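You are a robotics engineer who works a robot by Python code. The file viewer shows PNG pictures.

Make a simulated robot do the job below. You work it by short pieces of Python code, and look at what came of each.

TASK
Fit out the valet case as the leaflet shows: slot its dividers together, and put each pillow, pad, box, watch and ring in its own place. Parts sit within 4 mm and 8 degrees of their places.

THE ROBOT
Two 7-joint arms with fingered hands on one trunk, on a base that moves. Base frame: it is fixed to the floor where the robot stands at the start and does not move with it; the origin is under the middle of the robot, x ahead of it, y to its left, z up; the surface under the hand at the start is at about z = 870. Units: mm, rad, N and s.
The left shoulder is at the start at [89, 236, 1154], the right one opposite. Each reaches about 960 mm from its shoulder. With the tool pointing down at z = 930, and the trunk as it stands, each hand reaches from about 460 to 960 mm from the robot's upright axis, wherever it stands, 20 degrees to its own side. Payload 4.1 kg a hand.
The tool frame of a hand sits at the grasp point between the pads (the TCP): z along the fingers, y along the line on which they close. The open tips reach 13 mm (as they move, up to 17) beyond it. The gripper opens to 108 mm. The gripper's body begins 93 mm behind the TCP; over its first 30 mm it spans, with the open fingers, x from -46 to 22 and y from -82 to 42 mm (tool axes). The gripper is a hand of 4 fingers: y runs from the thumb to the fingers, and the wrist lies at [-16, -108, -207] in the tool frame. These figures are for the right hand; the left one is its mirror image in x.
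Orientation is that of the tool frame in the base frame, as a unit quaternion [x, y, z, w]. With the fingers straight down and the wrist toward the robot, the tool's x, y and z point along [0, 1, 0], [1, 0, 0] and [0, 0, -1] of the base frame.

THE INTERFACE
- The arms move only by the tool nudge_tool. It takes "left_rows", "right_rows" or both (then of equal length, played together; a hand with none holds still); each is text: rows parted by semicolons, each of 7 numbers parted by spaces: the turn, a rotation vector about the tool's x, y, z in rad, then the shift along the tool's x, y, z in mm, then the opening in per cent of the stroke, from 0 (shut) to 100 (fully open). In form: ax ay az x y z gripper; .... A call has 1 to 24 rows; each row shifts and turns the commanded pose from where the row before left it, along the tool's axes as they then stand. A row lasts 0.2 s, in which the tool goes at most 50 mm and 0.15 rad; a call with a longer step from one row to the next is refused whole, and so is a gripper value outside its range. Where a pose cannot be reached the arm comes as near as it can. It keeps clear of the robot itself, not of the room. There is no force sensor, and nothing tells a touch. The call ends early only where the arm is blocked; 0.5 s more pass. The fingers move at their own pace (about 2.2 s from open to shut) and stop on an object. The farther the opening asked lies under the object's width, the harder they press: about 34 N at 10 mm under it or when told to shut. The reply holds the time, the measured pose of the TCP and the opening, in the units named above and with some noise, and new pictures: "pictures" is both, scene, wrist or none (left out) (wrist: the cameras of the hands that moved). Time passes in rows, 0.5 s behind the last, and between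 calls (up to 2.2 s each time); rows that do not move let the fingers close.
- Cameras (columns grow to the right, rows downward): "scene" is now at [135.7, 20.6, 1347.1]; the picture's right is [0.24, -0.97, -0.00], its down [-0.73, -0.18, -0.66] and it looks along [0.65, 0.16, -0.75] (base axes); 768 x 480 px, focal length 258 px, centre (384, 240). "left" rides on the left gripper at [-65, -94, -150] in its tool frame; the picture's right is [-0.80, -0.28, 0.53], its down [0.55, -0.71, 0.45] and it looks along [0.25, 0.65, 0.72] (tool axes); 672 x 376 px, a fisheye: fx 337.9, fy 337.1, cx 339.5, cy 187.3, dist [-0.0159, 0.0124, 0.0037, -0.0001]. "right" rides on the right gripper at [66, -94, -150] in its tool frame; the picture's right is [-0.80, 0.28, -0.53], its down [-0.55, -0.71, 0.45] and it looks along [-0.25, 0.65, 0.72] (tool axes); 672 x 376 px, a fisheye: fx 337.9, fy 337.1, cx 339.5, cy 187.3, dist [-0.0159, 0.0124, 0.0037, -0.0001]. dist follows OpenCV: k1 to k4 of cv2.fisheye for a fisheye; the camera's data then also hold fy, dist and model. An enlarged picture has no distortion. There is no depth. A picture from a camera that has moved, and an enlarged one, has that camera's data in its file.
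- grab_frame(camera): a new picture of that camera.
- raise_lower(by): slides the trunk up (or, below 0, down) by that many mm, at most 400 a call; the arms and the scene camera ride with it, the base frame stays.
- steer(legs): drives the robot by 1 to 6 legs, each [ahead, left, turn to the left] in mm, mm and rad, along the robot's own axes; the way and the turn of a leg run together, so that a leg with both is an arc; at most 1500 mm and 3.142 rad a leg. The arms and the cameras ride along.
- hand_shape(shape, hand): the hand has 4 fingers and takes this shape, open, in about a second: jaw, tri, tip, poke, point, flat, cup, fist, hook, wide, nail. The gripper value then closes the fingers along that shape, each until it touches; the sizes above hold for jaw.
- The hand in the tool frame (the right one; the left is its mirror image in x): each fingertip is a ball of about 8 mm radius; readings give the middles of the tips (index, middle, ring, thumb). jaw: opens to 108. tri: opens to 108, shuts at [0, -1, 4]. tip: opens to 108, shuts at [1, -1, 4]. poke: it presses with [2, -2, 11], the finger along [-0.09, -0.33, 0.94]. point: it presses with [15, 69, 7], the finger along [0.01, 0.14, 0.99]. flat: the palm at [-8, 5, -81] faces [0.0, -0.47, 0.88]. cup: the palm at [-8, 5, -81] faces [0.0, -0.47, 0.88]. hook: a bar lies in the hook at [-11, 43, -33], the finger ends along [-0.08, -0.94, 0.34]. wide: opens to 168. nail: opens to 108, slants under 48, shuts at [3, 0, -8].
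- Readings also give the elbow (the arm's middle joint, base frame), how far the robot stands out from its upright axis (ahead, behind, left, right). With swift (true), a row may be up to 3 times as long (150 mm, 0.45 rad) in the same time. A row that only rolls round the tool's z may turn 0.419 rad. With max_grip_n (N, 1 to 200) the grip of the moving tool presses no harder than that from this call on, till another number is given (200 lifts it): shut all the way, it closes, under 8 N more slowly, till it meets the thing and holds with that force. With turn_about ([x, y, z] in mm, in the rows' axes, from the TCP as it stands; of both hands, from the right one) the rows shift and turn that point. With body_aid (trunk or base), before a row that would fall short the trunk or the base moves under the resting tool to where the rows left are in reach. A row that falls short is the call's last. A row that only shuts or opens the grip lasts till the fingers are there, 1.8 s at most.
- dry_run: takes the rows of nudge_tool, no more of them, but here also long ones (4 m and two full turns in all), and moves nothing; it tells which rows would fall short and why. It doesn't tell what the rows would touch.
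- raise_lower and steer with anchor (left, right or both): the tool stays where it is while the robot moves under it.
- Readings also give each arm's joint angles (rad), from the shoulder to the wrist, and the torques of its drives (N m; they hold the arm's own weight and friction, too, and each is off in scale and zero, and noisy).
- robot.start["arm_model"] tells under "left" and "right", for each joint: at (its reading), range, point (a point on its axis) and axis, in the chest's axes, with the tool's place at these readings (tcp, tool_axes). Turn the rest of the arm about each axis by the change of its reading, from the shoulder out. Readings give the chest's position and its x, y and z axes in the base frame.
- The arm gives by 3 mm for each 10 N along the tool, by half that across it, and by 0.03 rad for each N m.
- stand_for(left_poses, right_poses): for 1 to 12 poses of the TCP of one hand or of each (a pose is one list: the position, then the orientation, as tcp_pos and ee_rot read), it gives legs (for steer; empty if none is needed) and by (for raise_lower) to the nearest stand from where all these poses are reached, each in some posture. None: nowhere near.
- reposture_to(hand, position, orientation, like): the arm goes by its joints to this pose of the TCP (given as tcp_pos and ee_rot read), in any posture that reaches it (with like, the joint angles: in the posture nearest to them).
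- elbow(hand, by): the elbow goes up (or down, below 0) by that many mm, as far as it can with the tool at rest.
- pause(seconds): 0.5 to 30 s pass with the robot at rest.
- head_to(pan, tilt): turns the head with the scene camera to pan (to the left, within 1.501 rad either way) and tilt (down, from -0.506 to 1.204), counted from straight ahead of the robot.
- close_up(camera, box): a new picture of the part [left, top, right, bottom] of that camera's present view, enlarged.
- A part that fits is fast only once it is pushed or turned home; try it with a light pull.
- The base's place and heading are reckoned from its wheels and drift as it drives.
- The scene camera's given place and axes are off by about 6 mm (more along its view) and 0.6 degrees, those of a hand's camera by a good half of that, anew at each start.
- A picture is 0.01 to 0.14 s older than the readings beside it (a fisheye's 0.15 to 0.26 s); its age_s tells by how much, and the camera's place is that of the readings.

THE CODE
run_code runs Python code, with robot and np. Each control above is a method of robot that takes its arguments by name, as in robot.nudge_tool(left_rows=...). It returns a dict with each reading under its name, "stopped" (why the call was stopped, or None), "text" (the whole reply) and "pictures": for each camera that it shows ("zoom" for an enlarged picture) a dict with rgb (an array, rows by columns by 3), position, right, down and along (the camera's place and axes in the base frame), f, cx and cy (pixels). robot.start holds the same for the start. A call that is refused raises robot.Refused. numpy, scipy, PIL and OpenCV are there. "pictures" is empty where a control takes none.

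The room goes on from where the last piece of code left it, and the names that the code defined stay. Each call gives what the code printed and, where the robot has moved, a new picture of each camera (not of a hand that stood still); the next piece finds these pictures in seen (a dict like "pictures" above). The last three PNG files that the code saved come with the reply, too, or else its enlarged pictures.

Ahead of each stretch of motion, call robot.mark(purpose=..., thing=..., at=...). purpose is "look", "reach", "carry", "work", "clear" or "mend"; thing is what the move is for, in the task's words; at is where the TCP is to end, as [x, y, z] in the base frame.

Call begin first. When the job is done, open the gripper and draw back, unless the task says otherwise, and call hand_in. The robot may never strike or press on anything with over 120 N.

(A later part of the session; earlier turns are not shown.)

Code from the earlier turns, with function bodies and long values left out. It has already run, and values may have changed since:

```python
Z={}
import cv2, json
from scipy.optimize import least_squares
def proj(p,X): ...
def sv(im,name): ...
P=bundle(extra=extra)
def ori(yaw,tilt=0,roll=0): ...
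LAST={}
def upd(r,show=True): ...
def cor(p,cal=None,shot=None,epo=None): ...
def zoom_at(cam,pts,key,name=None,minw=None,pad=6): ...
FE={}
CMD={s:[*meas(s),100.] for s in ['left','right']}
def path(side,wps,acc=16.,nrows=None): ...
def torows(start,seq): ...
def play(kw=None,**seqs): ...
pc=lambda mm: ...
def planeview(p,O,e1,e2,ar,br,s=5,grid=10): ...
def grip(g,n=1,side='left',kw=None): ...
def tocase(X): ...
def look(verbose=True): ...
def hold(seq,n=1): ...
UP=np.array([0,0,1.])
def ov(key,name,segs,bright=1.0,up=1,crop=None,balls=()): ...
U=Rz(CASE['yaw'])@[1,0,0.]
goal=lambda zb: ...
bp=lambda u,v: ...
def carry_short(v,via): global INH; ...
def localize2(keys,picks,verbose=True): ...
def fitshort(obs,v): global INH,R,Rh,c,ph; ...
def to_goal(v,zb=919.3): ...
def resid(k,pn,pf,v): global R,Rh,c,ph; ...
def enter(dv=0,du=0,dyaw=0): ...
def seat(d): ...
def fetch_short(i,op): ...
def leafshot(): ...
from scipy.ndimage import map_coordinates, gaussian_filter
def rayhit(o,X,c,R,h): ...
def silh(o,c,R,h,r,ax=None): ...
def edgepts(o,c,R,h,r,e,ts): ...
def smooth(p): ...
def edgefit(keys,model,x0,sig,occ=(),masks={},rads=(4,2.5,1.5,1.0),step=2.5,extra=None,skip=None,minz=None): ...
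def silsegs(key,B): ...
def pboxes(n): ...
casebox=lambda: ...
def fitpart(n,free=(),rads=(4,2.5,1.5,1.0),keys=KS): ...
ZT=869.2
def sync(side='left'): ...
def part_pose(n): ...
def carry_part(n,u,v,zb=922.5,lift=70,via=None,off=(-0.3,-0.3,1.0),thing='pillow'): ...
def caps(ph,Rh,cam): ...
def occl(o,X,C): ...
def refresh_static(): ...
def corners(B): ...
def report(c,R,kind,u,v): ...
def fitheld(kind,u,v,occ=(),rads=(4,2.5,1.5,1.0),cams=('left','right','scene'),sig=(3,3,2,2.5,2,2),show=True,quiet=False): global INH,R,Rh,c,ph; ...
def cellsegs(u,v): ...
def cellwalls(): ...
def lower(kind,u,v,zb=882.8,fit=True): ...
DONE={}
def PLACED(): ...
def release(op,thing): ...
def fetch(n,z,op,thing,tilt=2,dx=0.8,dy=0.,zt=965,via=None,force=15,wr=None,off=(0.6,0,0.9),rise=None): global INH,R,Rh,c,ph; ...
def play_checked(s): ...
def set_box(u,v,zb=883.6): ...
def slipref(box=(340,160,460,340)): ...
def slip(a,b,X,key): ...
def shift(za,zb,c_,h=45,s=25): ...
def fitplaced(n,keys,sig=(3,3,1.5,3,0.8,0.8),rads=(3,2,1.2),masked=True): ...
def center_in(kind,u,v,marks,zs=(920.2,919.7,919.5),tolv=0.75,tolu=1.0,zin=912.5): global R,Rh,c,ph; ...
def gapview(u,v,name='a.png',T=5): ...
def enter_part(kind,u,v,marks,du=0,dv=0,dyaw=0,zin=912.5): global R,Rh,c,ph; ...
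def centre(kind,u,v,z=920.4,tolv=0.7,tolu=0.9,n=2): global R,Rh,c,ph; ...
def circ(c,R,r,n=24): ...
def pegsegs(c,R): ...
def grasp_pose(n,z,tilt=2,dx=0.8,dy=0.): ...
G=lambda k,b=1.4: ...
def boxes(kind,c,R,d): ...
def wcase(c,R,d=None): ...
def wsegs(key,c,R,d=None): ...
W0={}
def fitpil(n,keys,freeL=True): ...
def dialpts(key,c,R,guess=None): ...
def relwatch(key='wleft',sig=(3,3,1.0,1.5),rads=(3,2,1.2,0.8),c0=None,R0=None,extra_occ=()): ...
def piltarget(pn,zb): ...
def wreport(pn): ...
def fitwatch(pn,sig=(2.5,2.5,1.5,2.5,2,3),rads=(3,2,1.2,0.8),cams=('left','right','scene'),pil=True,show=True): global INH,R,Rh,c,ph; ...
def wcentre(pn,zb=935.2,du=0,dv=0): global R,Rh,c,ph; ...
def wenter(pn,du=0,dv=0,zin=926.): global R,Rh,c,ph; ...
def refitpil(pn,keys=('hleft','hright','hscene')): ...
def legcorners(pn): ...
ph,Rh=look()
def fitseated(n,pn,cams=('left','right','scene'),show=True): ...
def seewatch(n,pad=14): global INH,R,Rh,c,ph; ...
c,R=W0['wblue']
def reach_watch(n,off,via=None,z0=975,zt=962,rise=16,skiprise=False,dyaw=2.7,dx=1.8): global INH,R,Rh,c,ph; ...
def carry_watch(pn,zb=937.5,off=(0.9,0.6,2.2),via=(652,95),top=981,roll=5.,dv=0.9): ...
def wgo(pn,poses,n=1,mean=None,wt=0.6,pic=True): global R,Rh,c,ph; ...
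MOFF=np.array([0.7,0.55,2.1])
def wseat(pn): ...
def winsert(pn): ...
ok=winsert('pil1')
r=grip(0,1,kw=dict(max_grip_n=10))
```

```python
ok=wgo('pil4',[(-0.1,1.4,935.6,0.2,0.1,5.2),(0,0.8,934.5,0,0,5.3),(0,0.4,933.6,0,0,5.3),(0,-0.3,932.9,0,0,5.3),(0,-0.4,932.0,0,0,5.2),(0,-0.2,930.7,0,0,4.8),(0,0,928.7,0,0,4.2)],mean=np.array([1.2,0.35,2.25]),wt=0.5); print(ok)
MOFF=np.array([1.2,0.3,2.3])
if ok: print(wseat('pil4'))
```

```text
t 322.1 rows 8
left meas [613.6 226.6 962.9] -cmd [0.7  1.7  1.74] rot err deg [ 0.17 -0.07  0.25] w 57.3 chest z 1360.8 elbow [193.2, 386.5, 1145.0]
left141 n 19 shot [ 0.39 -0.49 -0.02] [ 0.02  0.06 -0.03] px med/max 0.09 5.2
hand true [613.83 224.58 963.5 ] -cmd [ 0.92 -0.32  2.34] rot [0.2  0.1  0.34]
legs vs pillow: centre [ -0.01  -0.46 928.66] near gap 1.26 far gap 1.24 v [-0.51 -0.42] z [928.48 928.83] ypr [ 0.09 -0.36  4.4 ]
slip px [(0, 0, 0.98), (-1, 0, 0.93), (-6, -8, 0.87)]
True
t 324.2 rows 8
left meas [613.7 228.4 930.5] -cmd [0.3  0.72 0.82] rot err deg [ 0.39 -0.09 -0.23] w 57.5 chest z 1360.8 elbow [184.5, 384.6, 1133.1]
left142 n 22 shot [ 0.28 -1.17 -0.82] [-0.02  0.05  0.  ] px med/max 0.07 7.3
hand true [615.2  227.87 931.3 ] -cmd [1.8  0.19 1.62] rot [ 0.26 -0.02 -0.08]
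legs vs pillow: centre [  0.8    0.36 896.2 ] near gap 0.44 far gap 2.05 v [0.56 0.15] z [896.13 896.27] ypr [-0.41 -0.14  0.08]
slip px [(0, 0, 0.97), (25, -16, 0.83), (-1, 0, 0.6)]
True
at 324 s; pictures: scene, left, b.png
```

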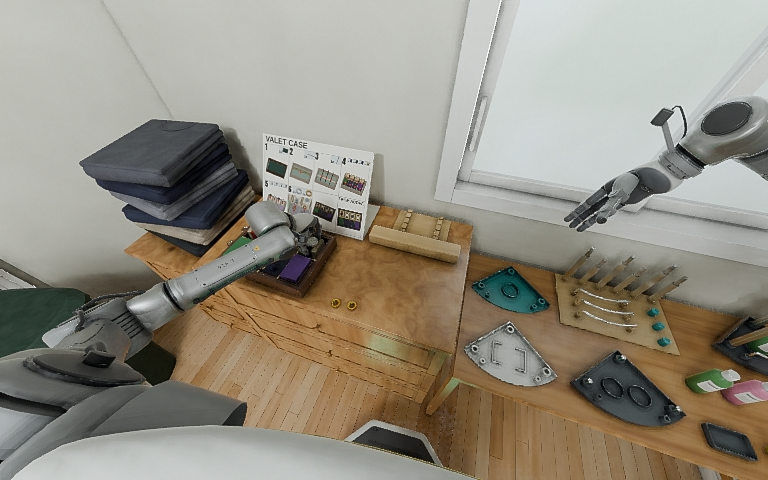

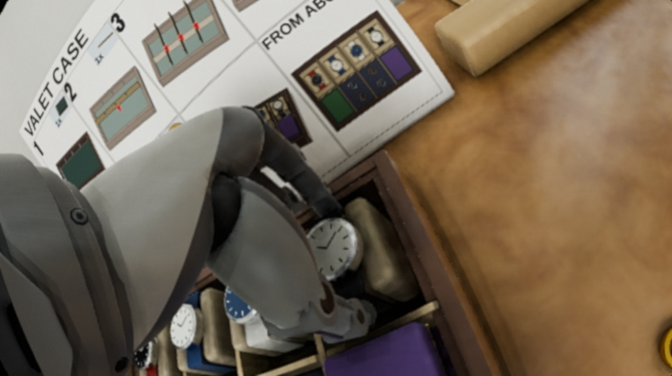

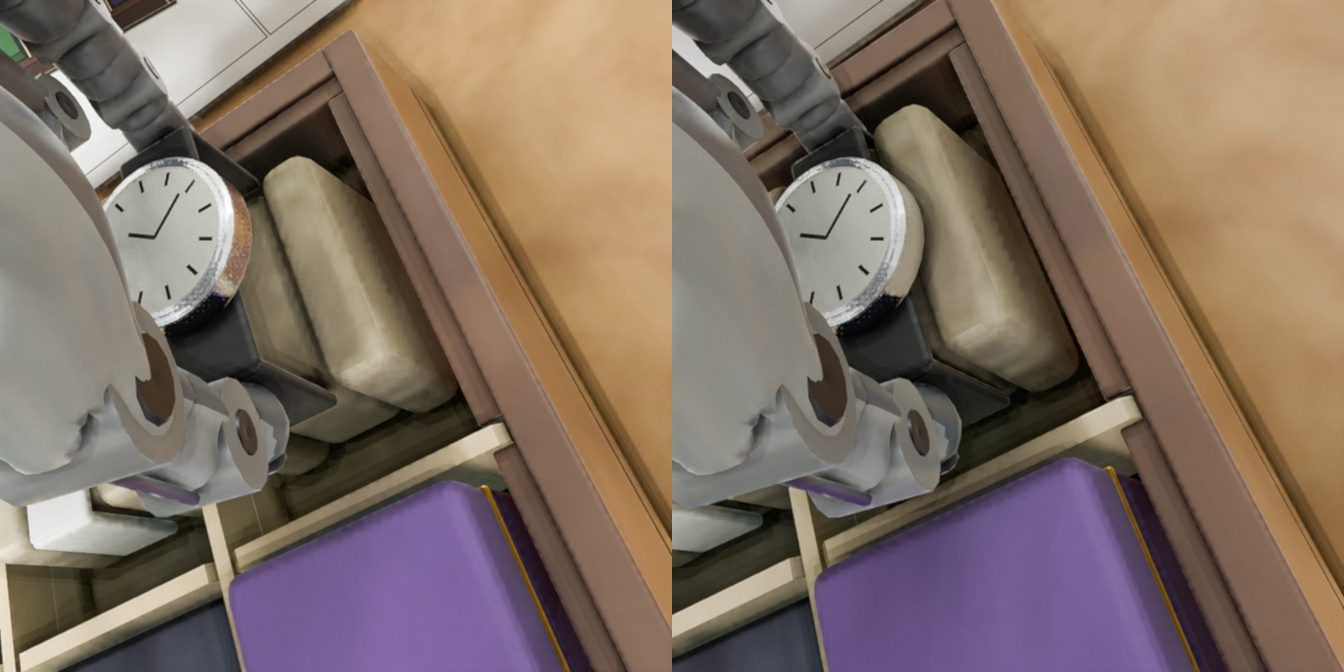

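```python
DONE['wblack']=('watch',np.r_[c[:2],896.6],DONE['pil4'][2])
r=release(68,'watch'); print(r['left_fingertips'])
ph,Rh=look(); refresh_static()
print(P['g1'],P['g2'])
pts=[P[n]+[a,b,z] for n in('g1','g2') for a in(-16,16) for b in(-16,16) for z in(-10,3)]
zoom_at('right',pts,'gr',minw=(56,56),pad=2); zoom_at('scene',pts,'gs',minw=(48,30),pad=2)
sv(np.hstack([G('gr',1.0),cv2.resize(G('gs',1.0),None,fx=1.4,fy=1.4,interpolation=cv2.INTER_CUBIC)]),'a.png')
print([k for k in Z if not k.startswith(('lk','lg_','sleaf','rleaf'))])
```

```text
t 325.4 rows 1
left meas [613.9 228.2 930.7] -cmd [0.5  0.52 1.02] rot err deg [ 0.39 -0.09 -0.23] w 69.2 chest z 1360.8 elbow [184.5, 384.6, 1133.1]
[[-0.7, 41.7, 4.5], [10.3, -4.0, -59.3], [26.6, -6.1, -68.0], [4.0, -42.4, 1.9]]
left143 n 22 shot [ 0.35 -1.31 -0.76] [-0.03  0.09  0.02] px med/max 0.08 7.0
hand true [615.58 227.62 931.39] -cmd [ 2.18 -0.06  1.71] rot [ 0.28 -0.02 -0.06]
[458.14  99.05 876.76] [461.65  50.07 876.74]
['div', 'rdiv', 'rwatch', 'caseS', 'caseL', 'caseR', 'hand', 'p1', 'p2', 's1', 'l1', 'r1', 'l2', 'l3', 'r2', '0scene', '0right', '0left', 'rwin', 'swin', 'lwin', 'caseL2', 'rparts', 'rparts2', 'pile', 'lpile', 'sbase', 'lleaf2', 'sw2', 'rw2', 'lw2', 'sg2', 'rg2', 'lg2', 'rside', 'ltip', 'lrack', 'rw3', 'rg3', 'lw3', 'sw3', 'rside2', 'lw4', 'lw4b', 'lrack4', 'rw4', 'rside3', 'ltip3', 'rside4', 'ltip4', 'rlift', 'llift', 'lR', 'lL', 'rD', 'lw5', 'rw5', 'sD', 'lpinch', 'rpinch', 'lR6', 'lL6', 'sC6', 'lleaf6a', 'lleaf6b', 'rw6', 'lF6', 'lN6', 'rC6', 'e1', 'e2', 'e3', 'e4', 'e5', 'e6', 'f1', 'f2', 'f3', 'lleaf23', 'lg23', 'f4', 'f5', 'f6', 'f1a', 'f2a', 'f3a', 'f4a', 'f5a', 'f6a', 't1', 't2', 't3', 'rw26', 'lleaf30', 'f7', 'lleaf31', 'rw33', 'pile2', 'lleaf37', 'lleaf38', 'lleaf39', 'lleaf40', 'rw42', 'sA',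 'sB', 'rB', 'rA', 'rpil', 'hleft', 'hright', 'hscene', 'za', 'zb', 'qleft', 'qright', 'qscene', 'pdleft', 'pdright', 'pdscene', 'L105wred', 'L105wwhite', 'R105wblue', 'S105wblue', 'R105wblack', 'S105wblack', 'R105wred', 'S105wred', 'R105wwhite', 'S105wwhite', 'plleft', 'plright', 'pr1', 'pr2', 'ps1', 'wleft', 'wright', 's2', 'gr', 'gs']
at 325 s; pictures: scene, left, a.png
```

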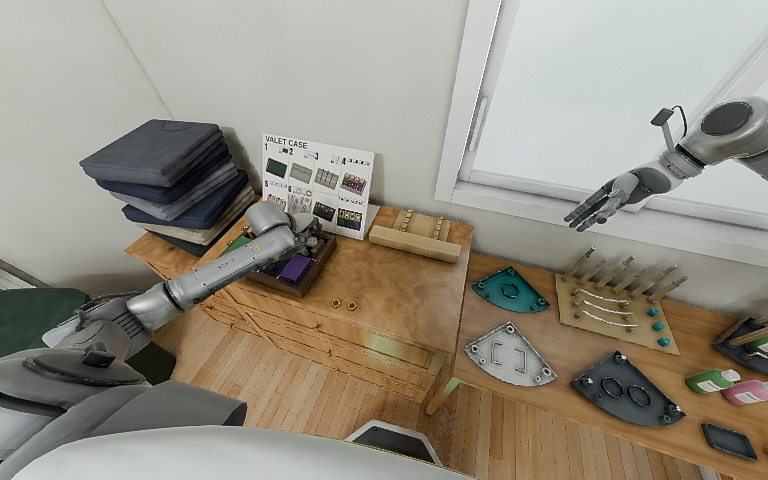

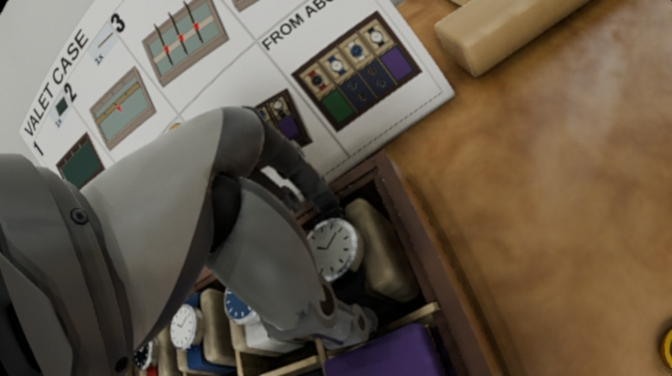

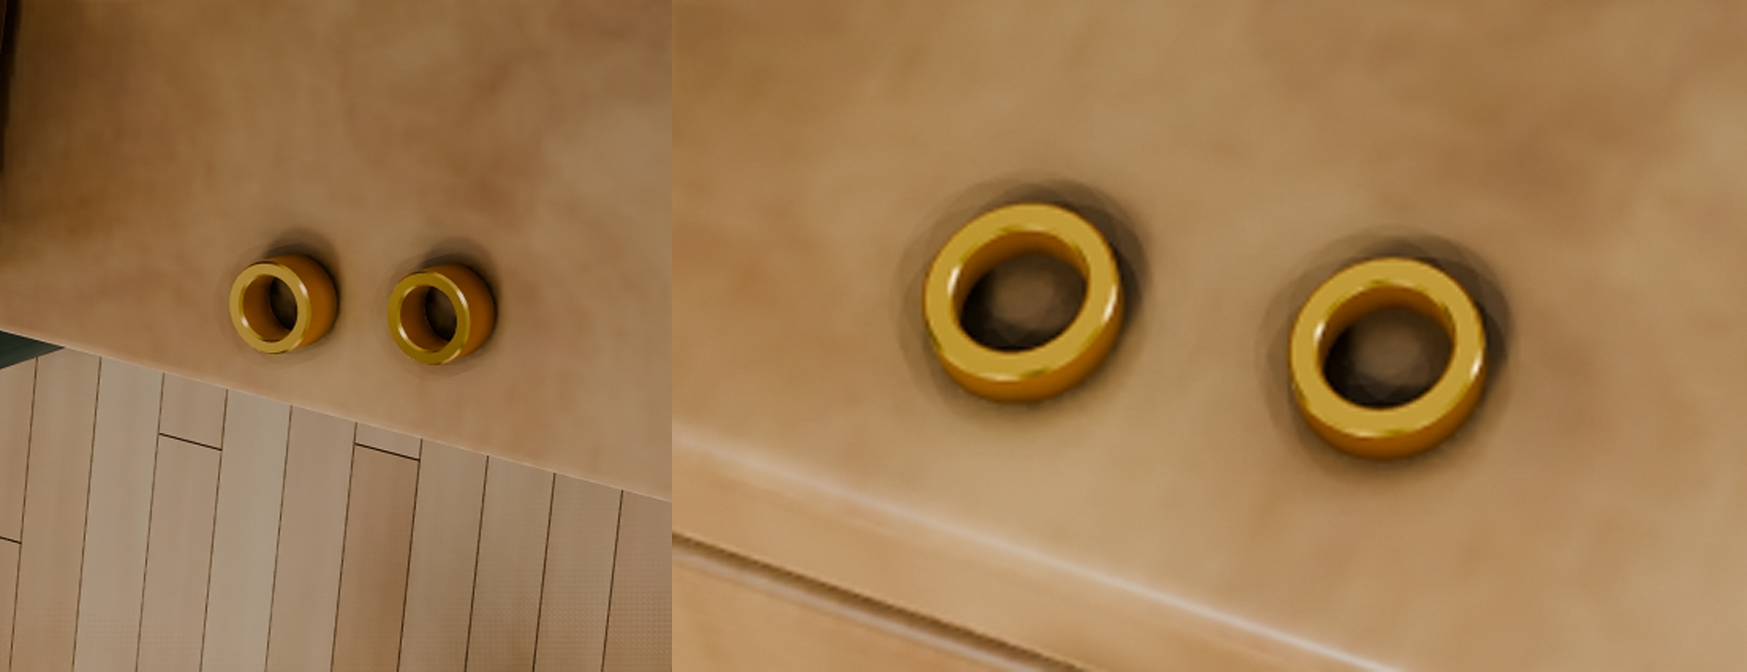

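```python
RG=dict(Ro=12.5,Ri=8.9,H=8.)
def ringcurves(o,c,R,d,n=48):
    """visible outline points of a ring (c: middle of its underside): list of (radius key, height factor, angles)"""
    t=np.linspace(0,2*np.pi,n,endpoint=False); a=R.T@(o-c); e=np.c_[np.cos(t),np.sin(t)]; f=e@a[:2]/np.linalg.norm(a[:2]); out=[]
    out.append(('Ro',1,t[f<-0.15])); out.append(('Ro',0,t[f>0.25])); out.append(('Ri',1,t[f>0.2]))
    X=np.c_[e*d['Ri'],np.zeros(n)]; Y=X+(a-X)*(d['H']/a[2]); out.append(('Ri',0,t[(f<-0.2)&(np.hypot(Y[:,0],Y[:,1])<d['Ri']-0.8)]))
    return out
def ringpts(c,R,d,rk,hf,t,dr=0): return c+np.c_[np.cos(t)*(d[rk]+dr),np.sin(t)*(d[rk]+dr),np.full(len(t),d['H']*hf)]@R.T
def ringfit(keys,model,x0,sig,masks={},rads=(2,1.2,0.8),only=None):
    x=np.array(x0,float); sig=np.array(sig,float); Q={k:cor({a:b for a,b in Z[k].items() if a not in('rgb','gray','sm')}) for k in keys}
    for rad in rads:
        M=[]; c,R,d=model(x)
        for k in keys:
            q=Q[k]; im=smooth(Z[k]); H,W=im.shape[:2]
            for ci,(rk,hf,t) in enumerate(ringcurves(q['position'],c,R,d)):
                if not len(t) or (only and ci not in only): continue
                X=ringpts(c,R,d,rk,hf,t); uv=proj(q,X); ok=(uv[:,0]>8)&(uv[:,0]<W-8)&(uv[:,1]>8)&(uv[:,1]<H-8)
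                if k in masks: ok&=~masks[k](X)
                if not ok.any(): continue
                t,X,uv=t[ok],X[ok],uv[ok]; tn=proj(q,ringpts(c,R,d,rk,hf,t+0.01))-uv; tn/=np.linalg.norm(tn,axis=1)[:,None]; nn=np.c_[-tn[:,1],tn[:,0]]
                sc=np.abs(((proj(q,ringpts(c,R,d,rk,hf,t,1))-uv)*nn).sum(1)); ds=np.linspace(-1,1,41)[None,:]*np.maximum(rad*sc,2.5)[:,None]
                S=uv[:,None,:]+ds[:,:,None]*nn[:,None,:]-0.5
                Gd=np.linalg.norm(np.stack([map_coordinates(im[:,:,ch],[S[...,1]+0.7*nn[:,1:2],S[...,0]+0.7*nn[:,0:1]],order=1,mode='nearest')-map_coordinates(im[:,:,ch],[S[...,1]-0.7*nn[:,1:2],S[...,0]-0.7*nn[:,0:1]],order=1,mode='nearest') for ch in range(3)],-1),axis=-1)
                j=(Gd*np.exp(-0.5*np.linspace(-1,1,41)**2/0.8**2)).argmax(1); ar=np.arange(len(j)); good=(Gd[ar,j]>4)&(j>0)&(j<40)
                if good.any(): M.append((k,rk,hf,t[good],(uv+ds[ar,j][:,None]*nn)[good],nn[good],np.sqrt((0.25*sc[good])**2+0.6**2)))
        def res(x):
            c,R,d=model(x); return np.concatenate([(x-x0)/sig]+[((proj(Q[k],ringpts(c,R,d,rk,hf,t))-tg)*nn).sum(1)/s_*0.5 for k,rk,hf,t,tg,nn,s_ in M])
        s=least_squares(res,x,loss='cauchy',f_scale=0.7,x_scale=sig,max_nfev=15); x=s.x
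    return x,np.sqrt(np.diag(np.linalg.inv(s.jac.T@s.jac))),float(np.mean(np.abs(s.fun[len(x):])<0.7)),len(s.fun)
def ringsegs(c,R=np.eye(3),d=None):
    d=d or RG; return circ(c,R,d['Ro'])+circ(c+R[:,2]*d['H'],R,d['Ro'])+circ(c+R[:,2]*d['H'],R,d['Ri'])
RP={}
for n in('g1','g2'):
    c0=np.r_[P[n][:2],ZT]
    mdl=lambda x:(c0+x[:3],np.eye(3),dict(Ro=12.5+x[3],Ri=8.9+x[4],H=8+x[5]))
    x,sd,inl,N=ringfit(['gr','gs'],mdl,np.zeros(6),[2,2,1,1,1,1.5]); print(n,mdl(x)[0],mdl(x)[2],sd,inl,N); RP[n]=mdl(x)[0]; dd=mdl(x)[2]
sv(np.hstack([ov('gr',None,ringsegs(RP['g1'],d=dd)+ringsegs(RP['g2'],d=dd),up=2,crop=(200,150,536,486)),cv2.resize(ov('gs',None,ringsegs(RP['g1'],d=dd)+ringsegs(RP['g2'],d=dd)),None,fx=1.4,fy=1.4)]),'a.png')
p0,R0,g0=CMD['left']
for yw in(-7,-25,-42,-60):
    for n in('g1','g2'):
        s=[(p0+UP*50,R0,g0),(np.r_[RP[n][:2],975],ori(yw),g0),(np.r_[RP[n][:2],920],ori(yw),g0),(np.r_[RP[n][:2],872],ori(yw),g0)]
        print(yw,n,robot.dry_run(left_rows=torows(CMD['left'],s))['text'][:300].replace('\n',' | '))
```

```text
g1 [458.23  99.21 868.84] {'Ro': np.float64(12.38468295799237), 'Ri': np.float64(9.068232873677365), 'H': np.float64(7.719590877321138)} [0.07 0.12 0.19 0.12 0.12 0.29] 0.9746835443037974 164
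g2 [461.86  49.97 868.95] {'Ro': np.float64(12.460519188470043), 'Ri': np.float64(9.009066083391453), 'H': np.float64(7.478069608923263)} [0.07 0.12 0.21 0.12 0.12 0.33] 0.9810126582278481 164
-7 g1 every row is in reach | left fingertips at the last pose, as now bent (base frame): [[499.0, 95.0, 869.0], [456.0, 111.0, 932.0], [456.0, 128.0, 941.0], [417.0, 109.0, 871.0]]
-7 g2 every row is in reach | left fingertips at the last pose, as now bent (base frame): [[503.0, 46.0, 869.0], [459.0, 61.0, 932.0], [460.0, 78.0, 941.0], [421.0, 60.0, 871.0]]
-25 g1 every row is in reach | left fingertips at the last pose, as now bent (base frame): [[496.0, 83.0, 869.0], [459.0, 111.0, 932.0], [465.0, 127.0, 941.0], [422.0, 122.0, 871.0]]
-25 g2 every row is in reach | left fingertips at the last pose, as now bent (base frame): [[499.0, 34.0, 869.0], [463.0, 62.0, 932.0], [468.0, 78.0, 941.0], [426.0, 72.0, 871.0]]
-42 g1 every row is in reach | left fingertips at the last pose, as now bent (base frame): [[489.0, 73.0, 869.0], [462.0, 110.0, 932.0], [472.0, 124.0, 941.0], [430.0, 131.0, 871.0]]
-42 g2 every row is in reach | left fingertips at the last pose, as now bent (base frame): [[492.0, 23.0, 869.0], [466.0, 61.0, 932.0], [476.0, 75.0, 941.0], [434.0, 82.0, 871.0]]
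-60 g1 every row is in reach | left fingertips at the last pose, as now bent (base frame): [[479.0, 65.0, 869.0], [465.0, 109.0, 932.0], [479.0, 119.0, 941.0], [441.0, 139.0, 871.0]]
-60 g2 every row is in reach | left fingertips at the last pose, as now bent (base frame): [[483.0, 15.0, 869.0], [469.0, 59.0, 932.0], [483.0, 70.0, 941.0], [445.0, 89.0, 871.0]]
at 325 s; pictures: scene, a.png
```

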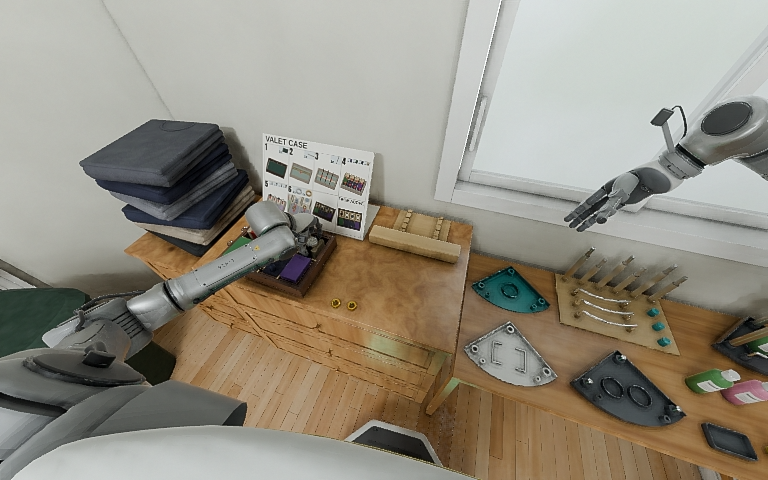

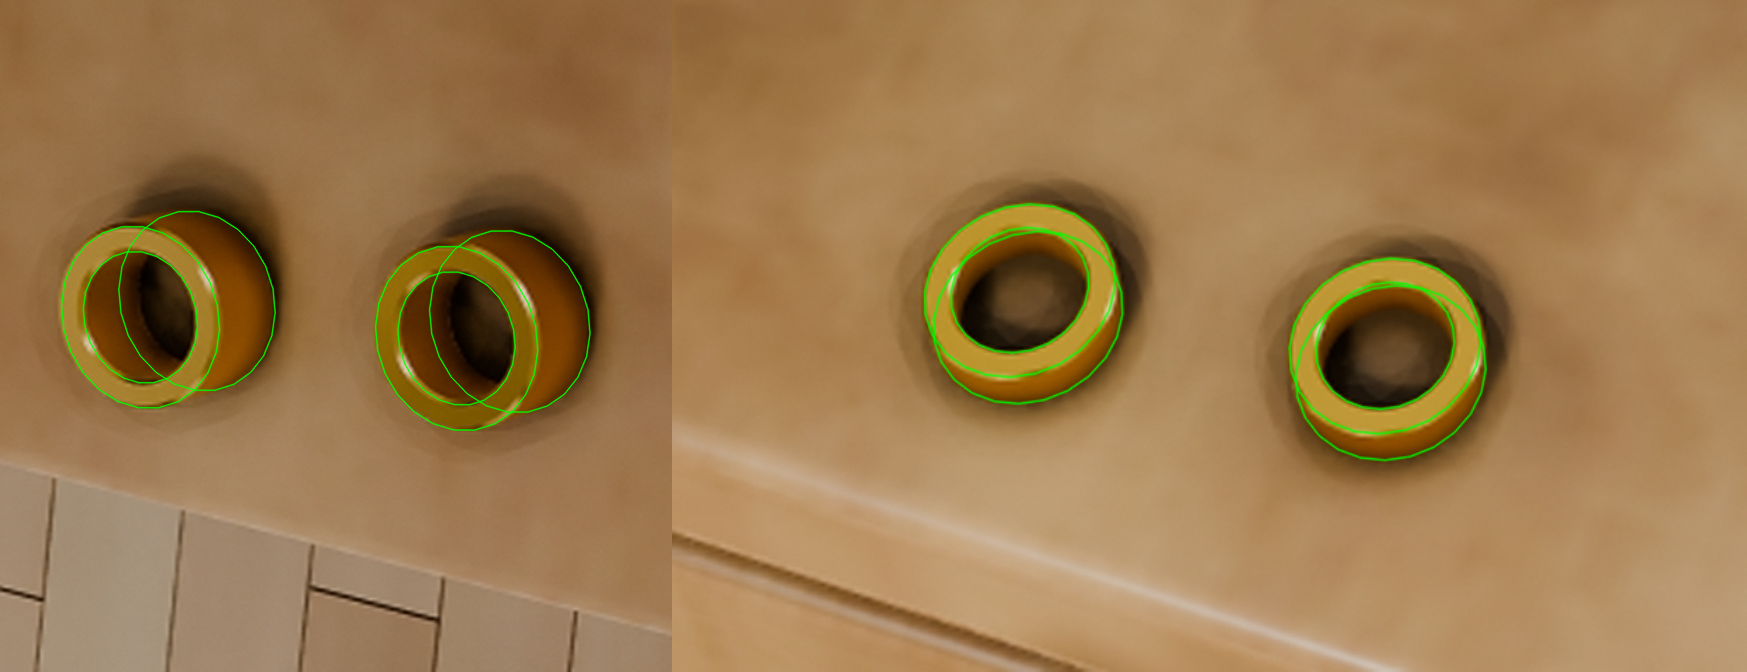

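```python
RG.update(Ro=12.45,Ri=9.0,H=7.8)
p0,R0,g0=CMD['left']; robot.mark(purpose='clear',thing='watch',at=(p0+UP*42-U*8).tolist())
play(left=path('left',[dict(p=p0+UP*16,v=12,r=0),dict(p=p0+UP*42-U*8,g=pc(82),v=20)]))
r=upd(robot.hand_shape(shape='nail',hand='left')); CMD['left'][2]=100.; print(r['left_fingertips'])
ph,Rh=look(); refresh_static(); fitseated('wblack','pil4',show=False); fitseated('wwhite','pil1',show=False); fitseated('wblue','pil2',show=False)
Rg=ori(-7,0); g=np.r_[RP['g1'][:2],ZT+30]-Rg[:,0]*0-[0.8,0,2.0]; p0,R0,g0=CMD['left']
robot.mark(purpose='reach',thing='ring',at=np.r_[g[:2],ZT+4].tolist())
s=path('left',[dict(p=np.r_[g[:2]+[6,6],966],R=Rg,g=pc(35),r=35),dict(p=g,v=22)])
play_checked(hold(s))
ph,Rh=look(); refresh_static(); ft=np.array(LAST['left_fingertips']); print('tips world',(ph+ft@Rh.T)[[0,3]],'ring',RP['g1'])
pts=[ph+Rh@[0,a,z] for a in(-45,45) for z in(-45,32)]
zoom_at('right',pts,'nr',minw=(56,56),pad=2); zoom_at('left',pts,'nl',minw=(56,56),pad=2)
sv(np.hstack([cv2.resize(im,None,fx=672/im.shape[0],fy=672/im.shape[0]) for im in[ov(k,None,ringsegs(RP['g1']),1.2,balls=[(ph+Rh@f,8) for f in ft[[0,3]]]) for k in('nl','nr')]]),'a.png')
```

```text
t 326.6 rows 4
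left meas [604.9 230.2 973.1] -cmd [-0.56  1.56  1.42] rot err deg [ 0.23 -0.08 -0.15] w 81.5 chest z 1360.7 elbow [183.7, 395.7, 1149.3]
t 327.5 stopped None L [605.2, 230.1, 972.7] [0.739, 0.674, 0.005, 0.003] w 101.5
[[-0.1, 61.8, 4.0], [10.5, -3.6, -51.0], [27.3, -8.0, -60.2], [6.9, -61.0, 1.6]]
left145 n 21 shot [ 1.03 -0.53 -0.2 ] [ 0.03 -0.04 -0.08] px med/max 0.09 7.0
hand true [606.59 229.13 973.93] -cmd [1.13 0.49 2.26] rot [ 0.26  0.1  -0.07]
wblack case coords [  47.68 -104.56  895.82] ypr [1.51 1.24 0.09] sd [0.21 0.47 0.34 0.94 0.56 0.61] inl 0.96 123
wwhite case coords [ 48.86 -36.47 896.81] ypr [-1.33  0.23 -0.07] sd [0.22 0.51 0.35 1.21 0.66 0.93] inl 1.00 49
wblue case coords [ 49.35  34.77 897.31] ypr [-0.31  0.12 -0.06] sd [0.46 0.87 0.84 1.3  0.66 0.9 ] inl 0.97 44
t 339.0 rows 11
left meas [457.9  99.5 898. ] -cmd [0.47 0.29 0.8 ] rot err deg [ 0.09  0.08 -0.13] w 35.1 chest z 1359.1 elbow [92.4, 349.5, 1076.8]
[[-1.3, 23.5, -8.4], [10.5, -4.8, -50.4], [27.3, -8.0, -60.2], [1.3, -26.1, -9.4]]
left146 n 27 shot [ 0.35 -0.54 -0.22] [-0.04 -0.09 -0.1 ] px med/max 0.06 4.2
hand true [458.61  99.66 898.9 ] -cmd [1.18 0.44 1.7 ] rot [0.11 0.16 0.01]
tips world [[481.81  95.49 907.23]
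 [432.89 104.1  908.38]] ring [458.23  99.21 868.84]
at 339 s; pictures: scene, left, a.png
```

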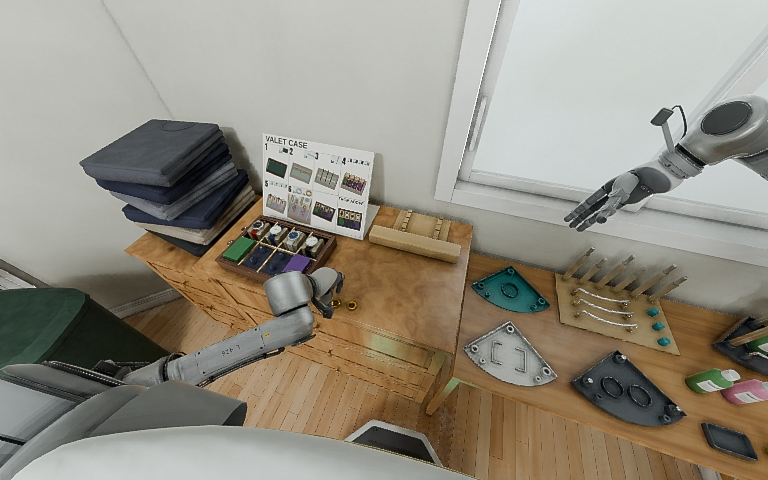

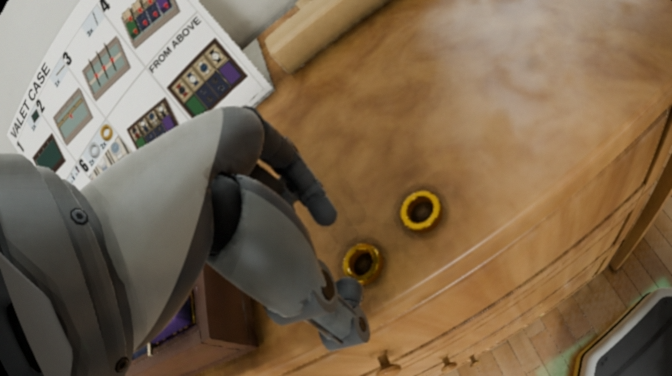

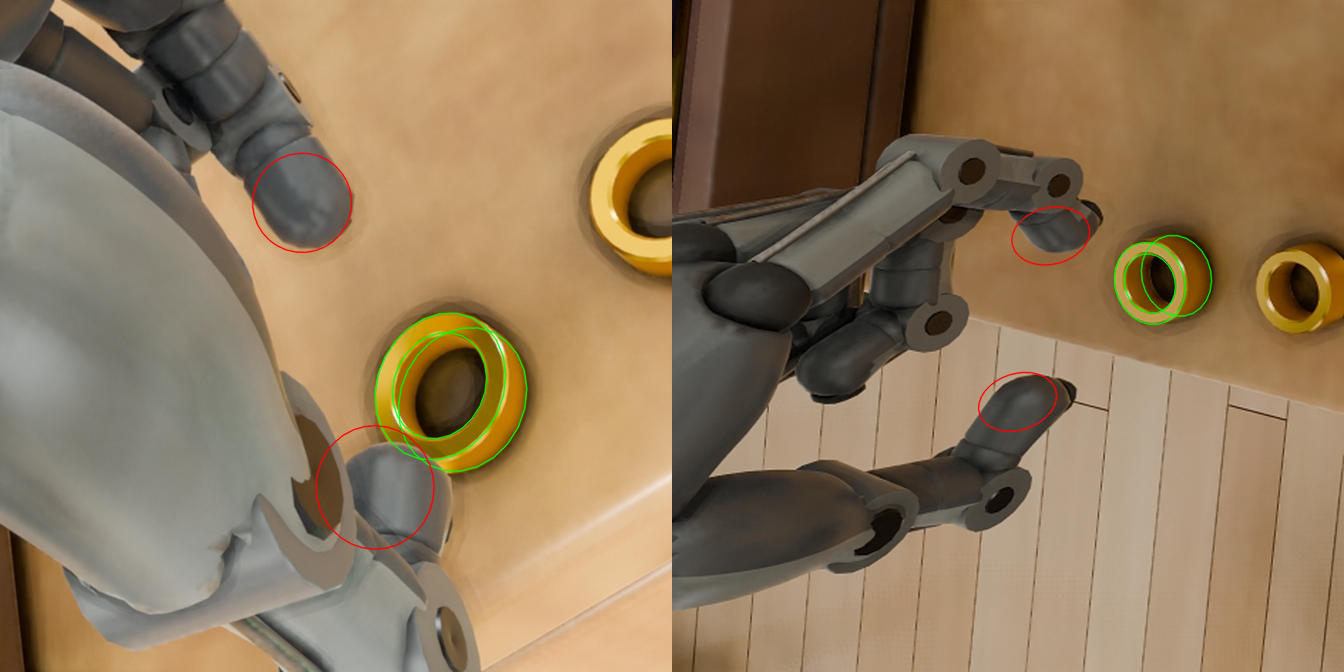

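```python
pts=[ph+Rh@[0,a,z] for a in(-42,42) for z in(-25,6)]
zoom_at('right',pts,'nr',minw=(50,50),pad=2); zoom_at('scene',pts,'ns',minw=(48,40),pad=2)
ims=[]
for k in('nr','ns'):
    im=planeview(Z[k],ph,Rh[:,1],Rh[:,2],(-55,55),(-45,15),s=8,grid=5); ims.append((255*(im/255.)**0.7).astype(np.uint8))
sv(np.vstack(ims),'a.png'); print([Rh.T@(cor(Z[k])['position']-ph) for k in('nr','ns')])
sv(G('nr',1.3),'b.png')
```

```text
[array([-541.12,  287.37, -457.97]), array([-264.98, -290.94, -669.85])]
at 339 s; pictures: a.png, b.png
```

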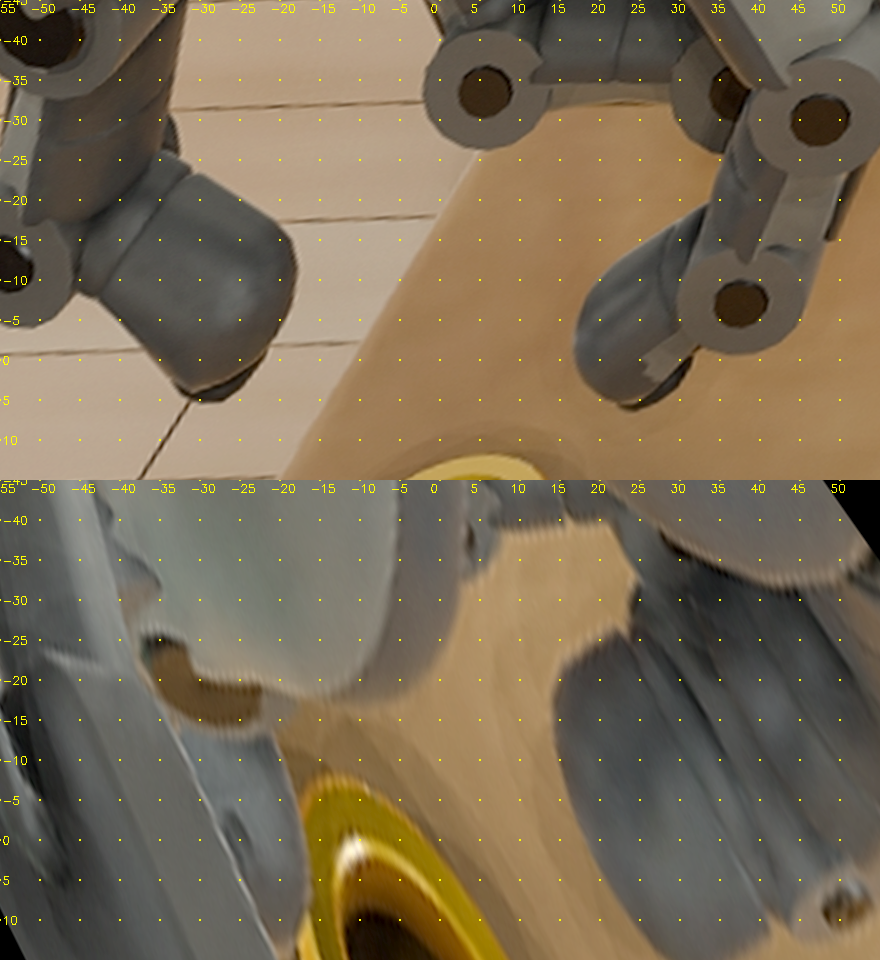

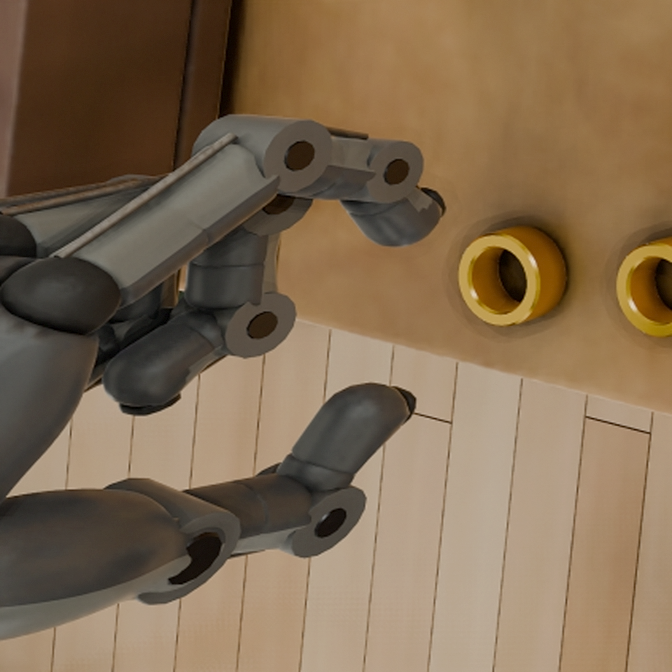

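```python
def ringdown(n,zt=869.5,mean=None):
    global ph,Rh
    ft=np.array(LAST['left_fingertips']); mid=np.r_[(ft[0,:2]+ft[3,:2])/2,0]; p0,R0,g0=CMD['left']
    off=ph-p0 if mean is None else 0.5*(ph-p0)+0.5*np.array(mean)
    goal=np.r_[(RP[n]-Rh@mid)[:2],zt]-off
    play(left=hold(path('left',[dict(p=goal+UP*9,v=12,r=0),dict(p=goal,v=4)],acc=8)))
def ringview(name='a.png',c=None,R=np.eye(3),cams=('left','right','scene'),extra=(),bright=1.2):
    pts=[ph+Rh@[a,b,z] for a in(-16,16) for b in(-26,26) for z in(-18,14)]; ims=[]
    for cam in cams:
        zoom_at(cam,pts,'n'+cam,minw={'scene':(40,40),'right':(56,56),'left':(90,90)}[cam],pad=2)
        im=ov('n'+cam,None,(ringsegs(c,R) if c is not None else [])+list(extra),bright)
        if cam=='scene': im=im[:,144:624]
        ims.append(cv2.resize(im,(560,560),interpolation=cv2.INTER_AREA if im.shape[0]>560 else cv2.INTER_CUBIC))
    sv(np.hstack(ims),name)
FE['g1']['gone']=True
ringdown('g1')
ph,Rh=look(); ft=np.array(LAST['left_fingertips']); print('tips world',(ph+ft@Rh.T)[[0,3]]-RP['g1']); refresh_static(); ringview('a.png')
mid=(ph+Rh@(ft[0]+ft[3])/2-RP['g1']); print(mid)
if np.hypot(*mid[:2])<2.2 and ph[2]<871.2:
    r=grip(0,1,kw=dict(max_grip_n=5)); print(r['left_fingertips']); ph,Rh=look(); refresh_static(); ringview('b.png')
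```

```text
t 340.3 rows 6
left meas [459.   98.5 870.8] -cmd [ 0.66 -0.11  3.  ] rot err deg [ 0.15 -0.17 -0.06] w 35.2 chest z 1359.5 elbow [84.9, 342.3, 1072.0]
left147 n 32 shot [ 0.53 -1.34  0.75] [ 0.08 -0.14 -0.04] px med/max 0.07 4.1
hand true [459.83  99.01 872.22] -cmd [1.49 0.39 4.43] rot [0.12 0.18 0.02]
tips world [[ 26.17  -3.83  11.7 ]
 [-24.12   4.23  12.87]]
[ 1.03  0.2  12.28]
at 340 s; pictures: scene, left, a.png
```

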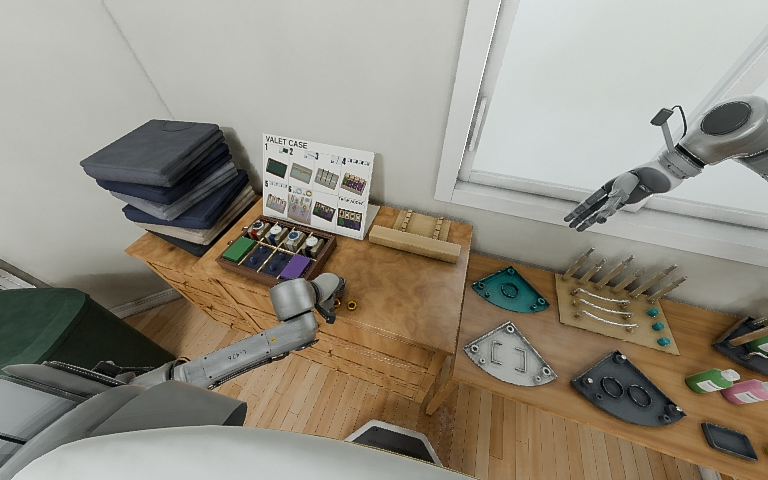

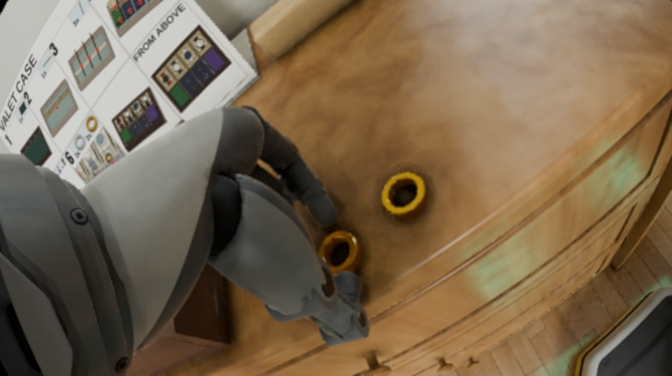

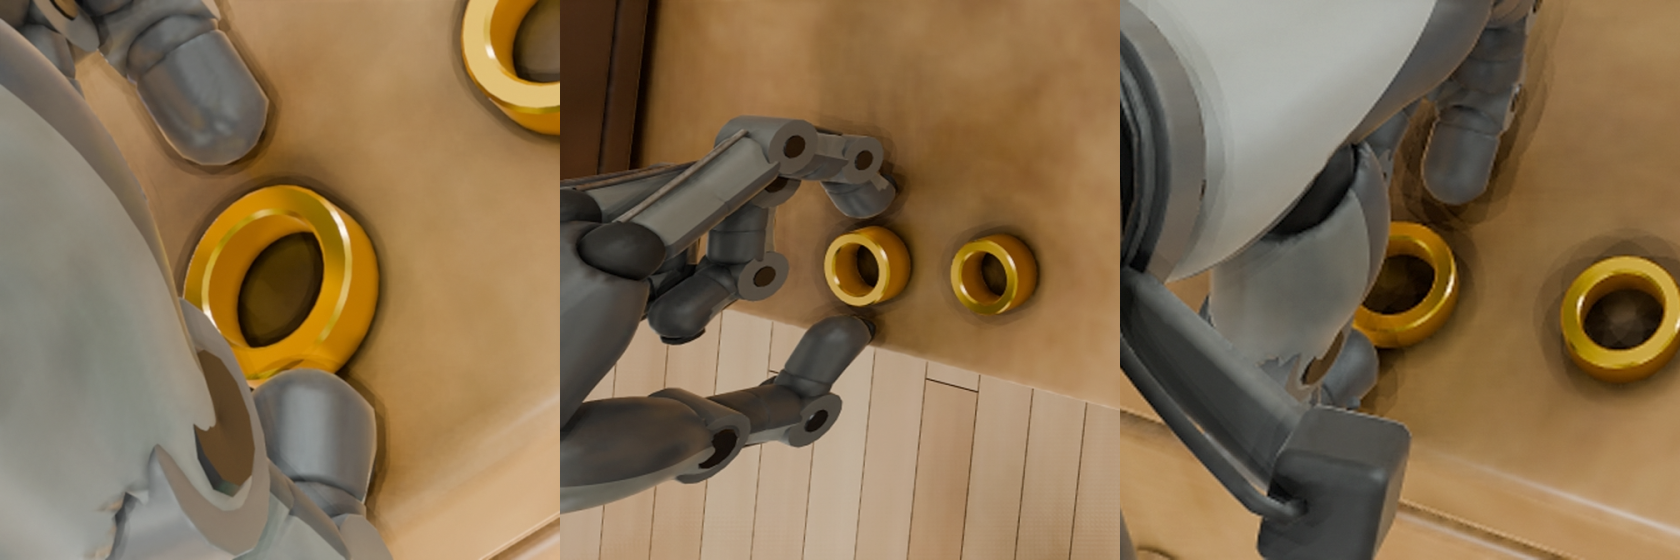

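```python
p0,R0,g0=CMD['left']; p1=p0+UP*1.5+[-0.6,0,0]
r=play(left=[(p1,R0,g0),(p1,R0,0.)],kw=dict(max_grip_n=5)); print(r['left_fingertips'])
ph,Rh=look(); refresh_static(); ringview('a.png')
```

```text
t 342.0 rows 2
left meas [457.6  99.7 870.9] -cmd [-0.14  1.09  1.6 ] rot err deg [ 0.17  0.15 -0.06] w 21.6 chest z 1359.3 elbow [84.9, 342.3, 1072.0]
[[-1.9, 19.2, -7.3], [9.4, -4.2, -58.0], [27.6, -6.8, -64.7], [-2.0, -18.2, -9.7]]
left148 n 32 shot [ 0.27 -0.25  0.74] [ 0.05  0.01 -0.05] px med/max 0.11 2.4
hand true [458.01  99.1  872.  ] -cmd [0.27 0.49 2.7 ] rot [ 0.07  0.2  -0.02]
at 342 s; pictures: scene, left, a.png
```

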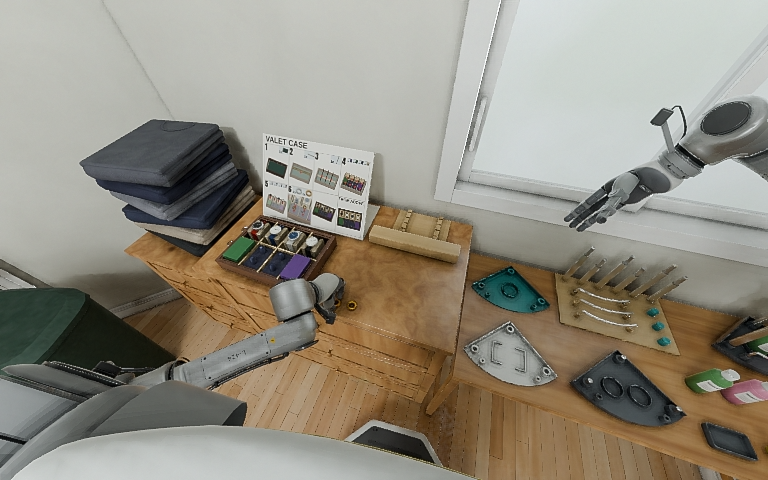

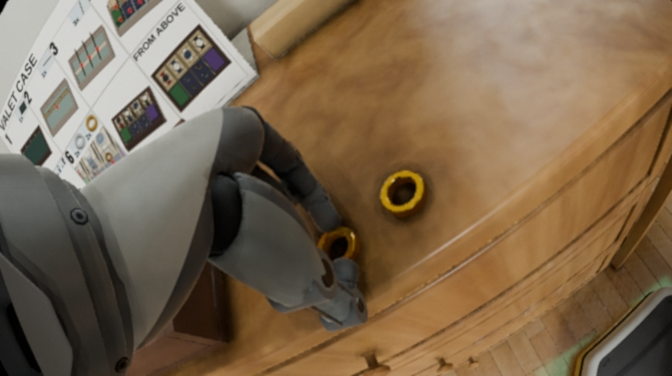

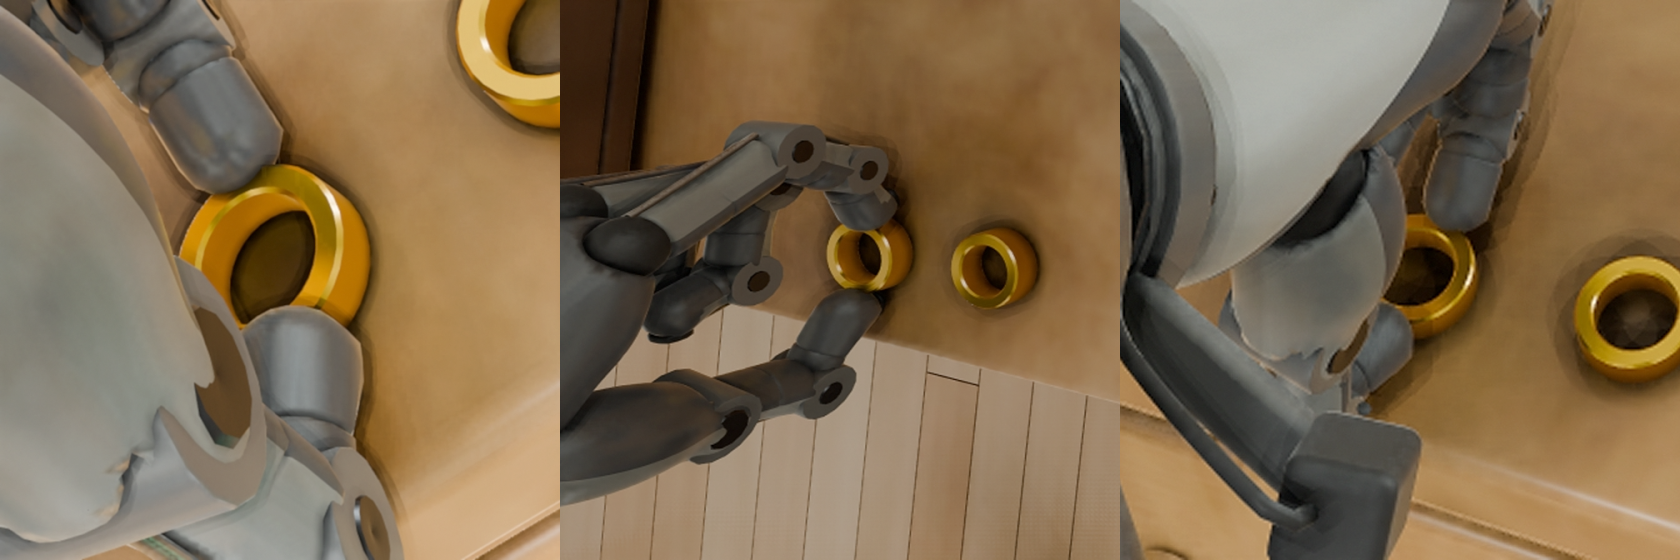

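```python
pegtop=lambda pn,s:DONE[pn][1]+DONE[pn][2]@np.array([22.*s,0,52.1])
robot.mark(purpose='carry',thing='ring',at=(pegtop('pad2',1)-UP*11).tolist())
p0,R0,g0=CMD['left']
r=play(left=[(p0+UP*z,R0,0.) for z in(3,9,17)]); print(r['left_fingertips'])
ph,Rh=look(); refresh_static(); ringview('a.png')
```

```text
t 343.2 rows 3
left meas [458.   98.8 886.3] -cmd [0.26 0.19 0.  ] rot err deg [ 0.17  0.15 -0.06] w 17.4 chest z 1359.3 elbow [90.7, 345.4, 1073.0]
[[-2.7, 16.6, -6.8], [9.0, -2.8, -61.4], [26.3, -5.5, -70.8], [-0.9, -17.0, -7.5]]
left149 n 30 shot [0.73 0.41 0.12] [-0.01 -0.12 -0.02] px med/max 0.07 6.7
hand true [458.36  98.11 888.63] -cmd [ 0.62 -0.5   2.33] rot [ 0.08  0.25 -0.  ]
at 343 s; pictures: scene, left, a.png
```

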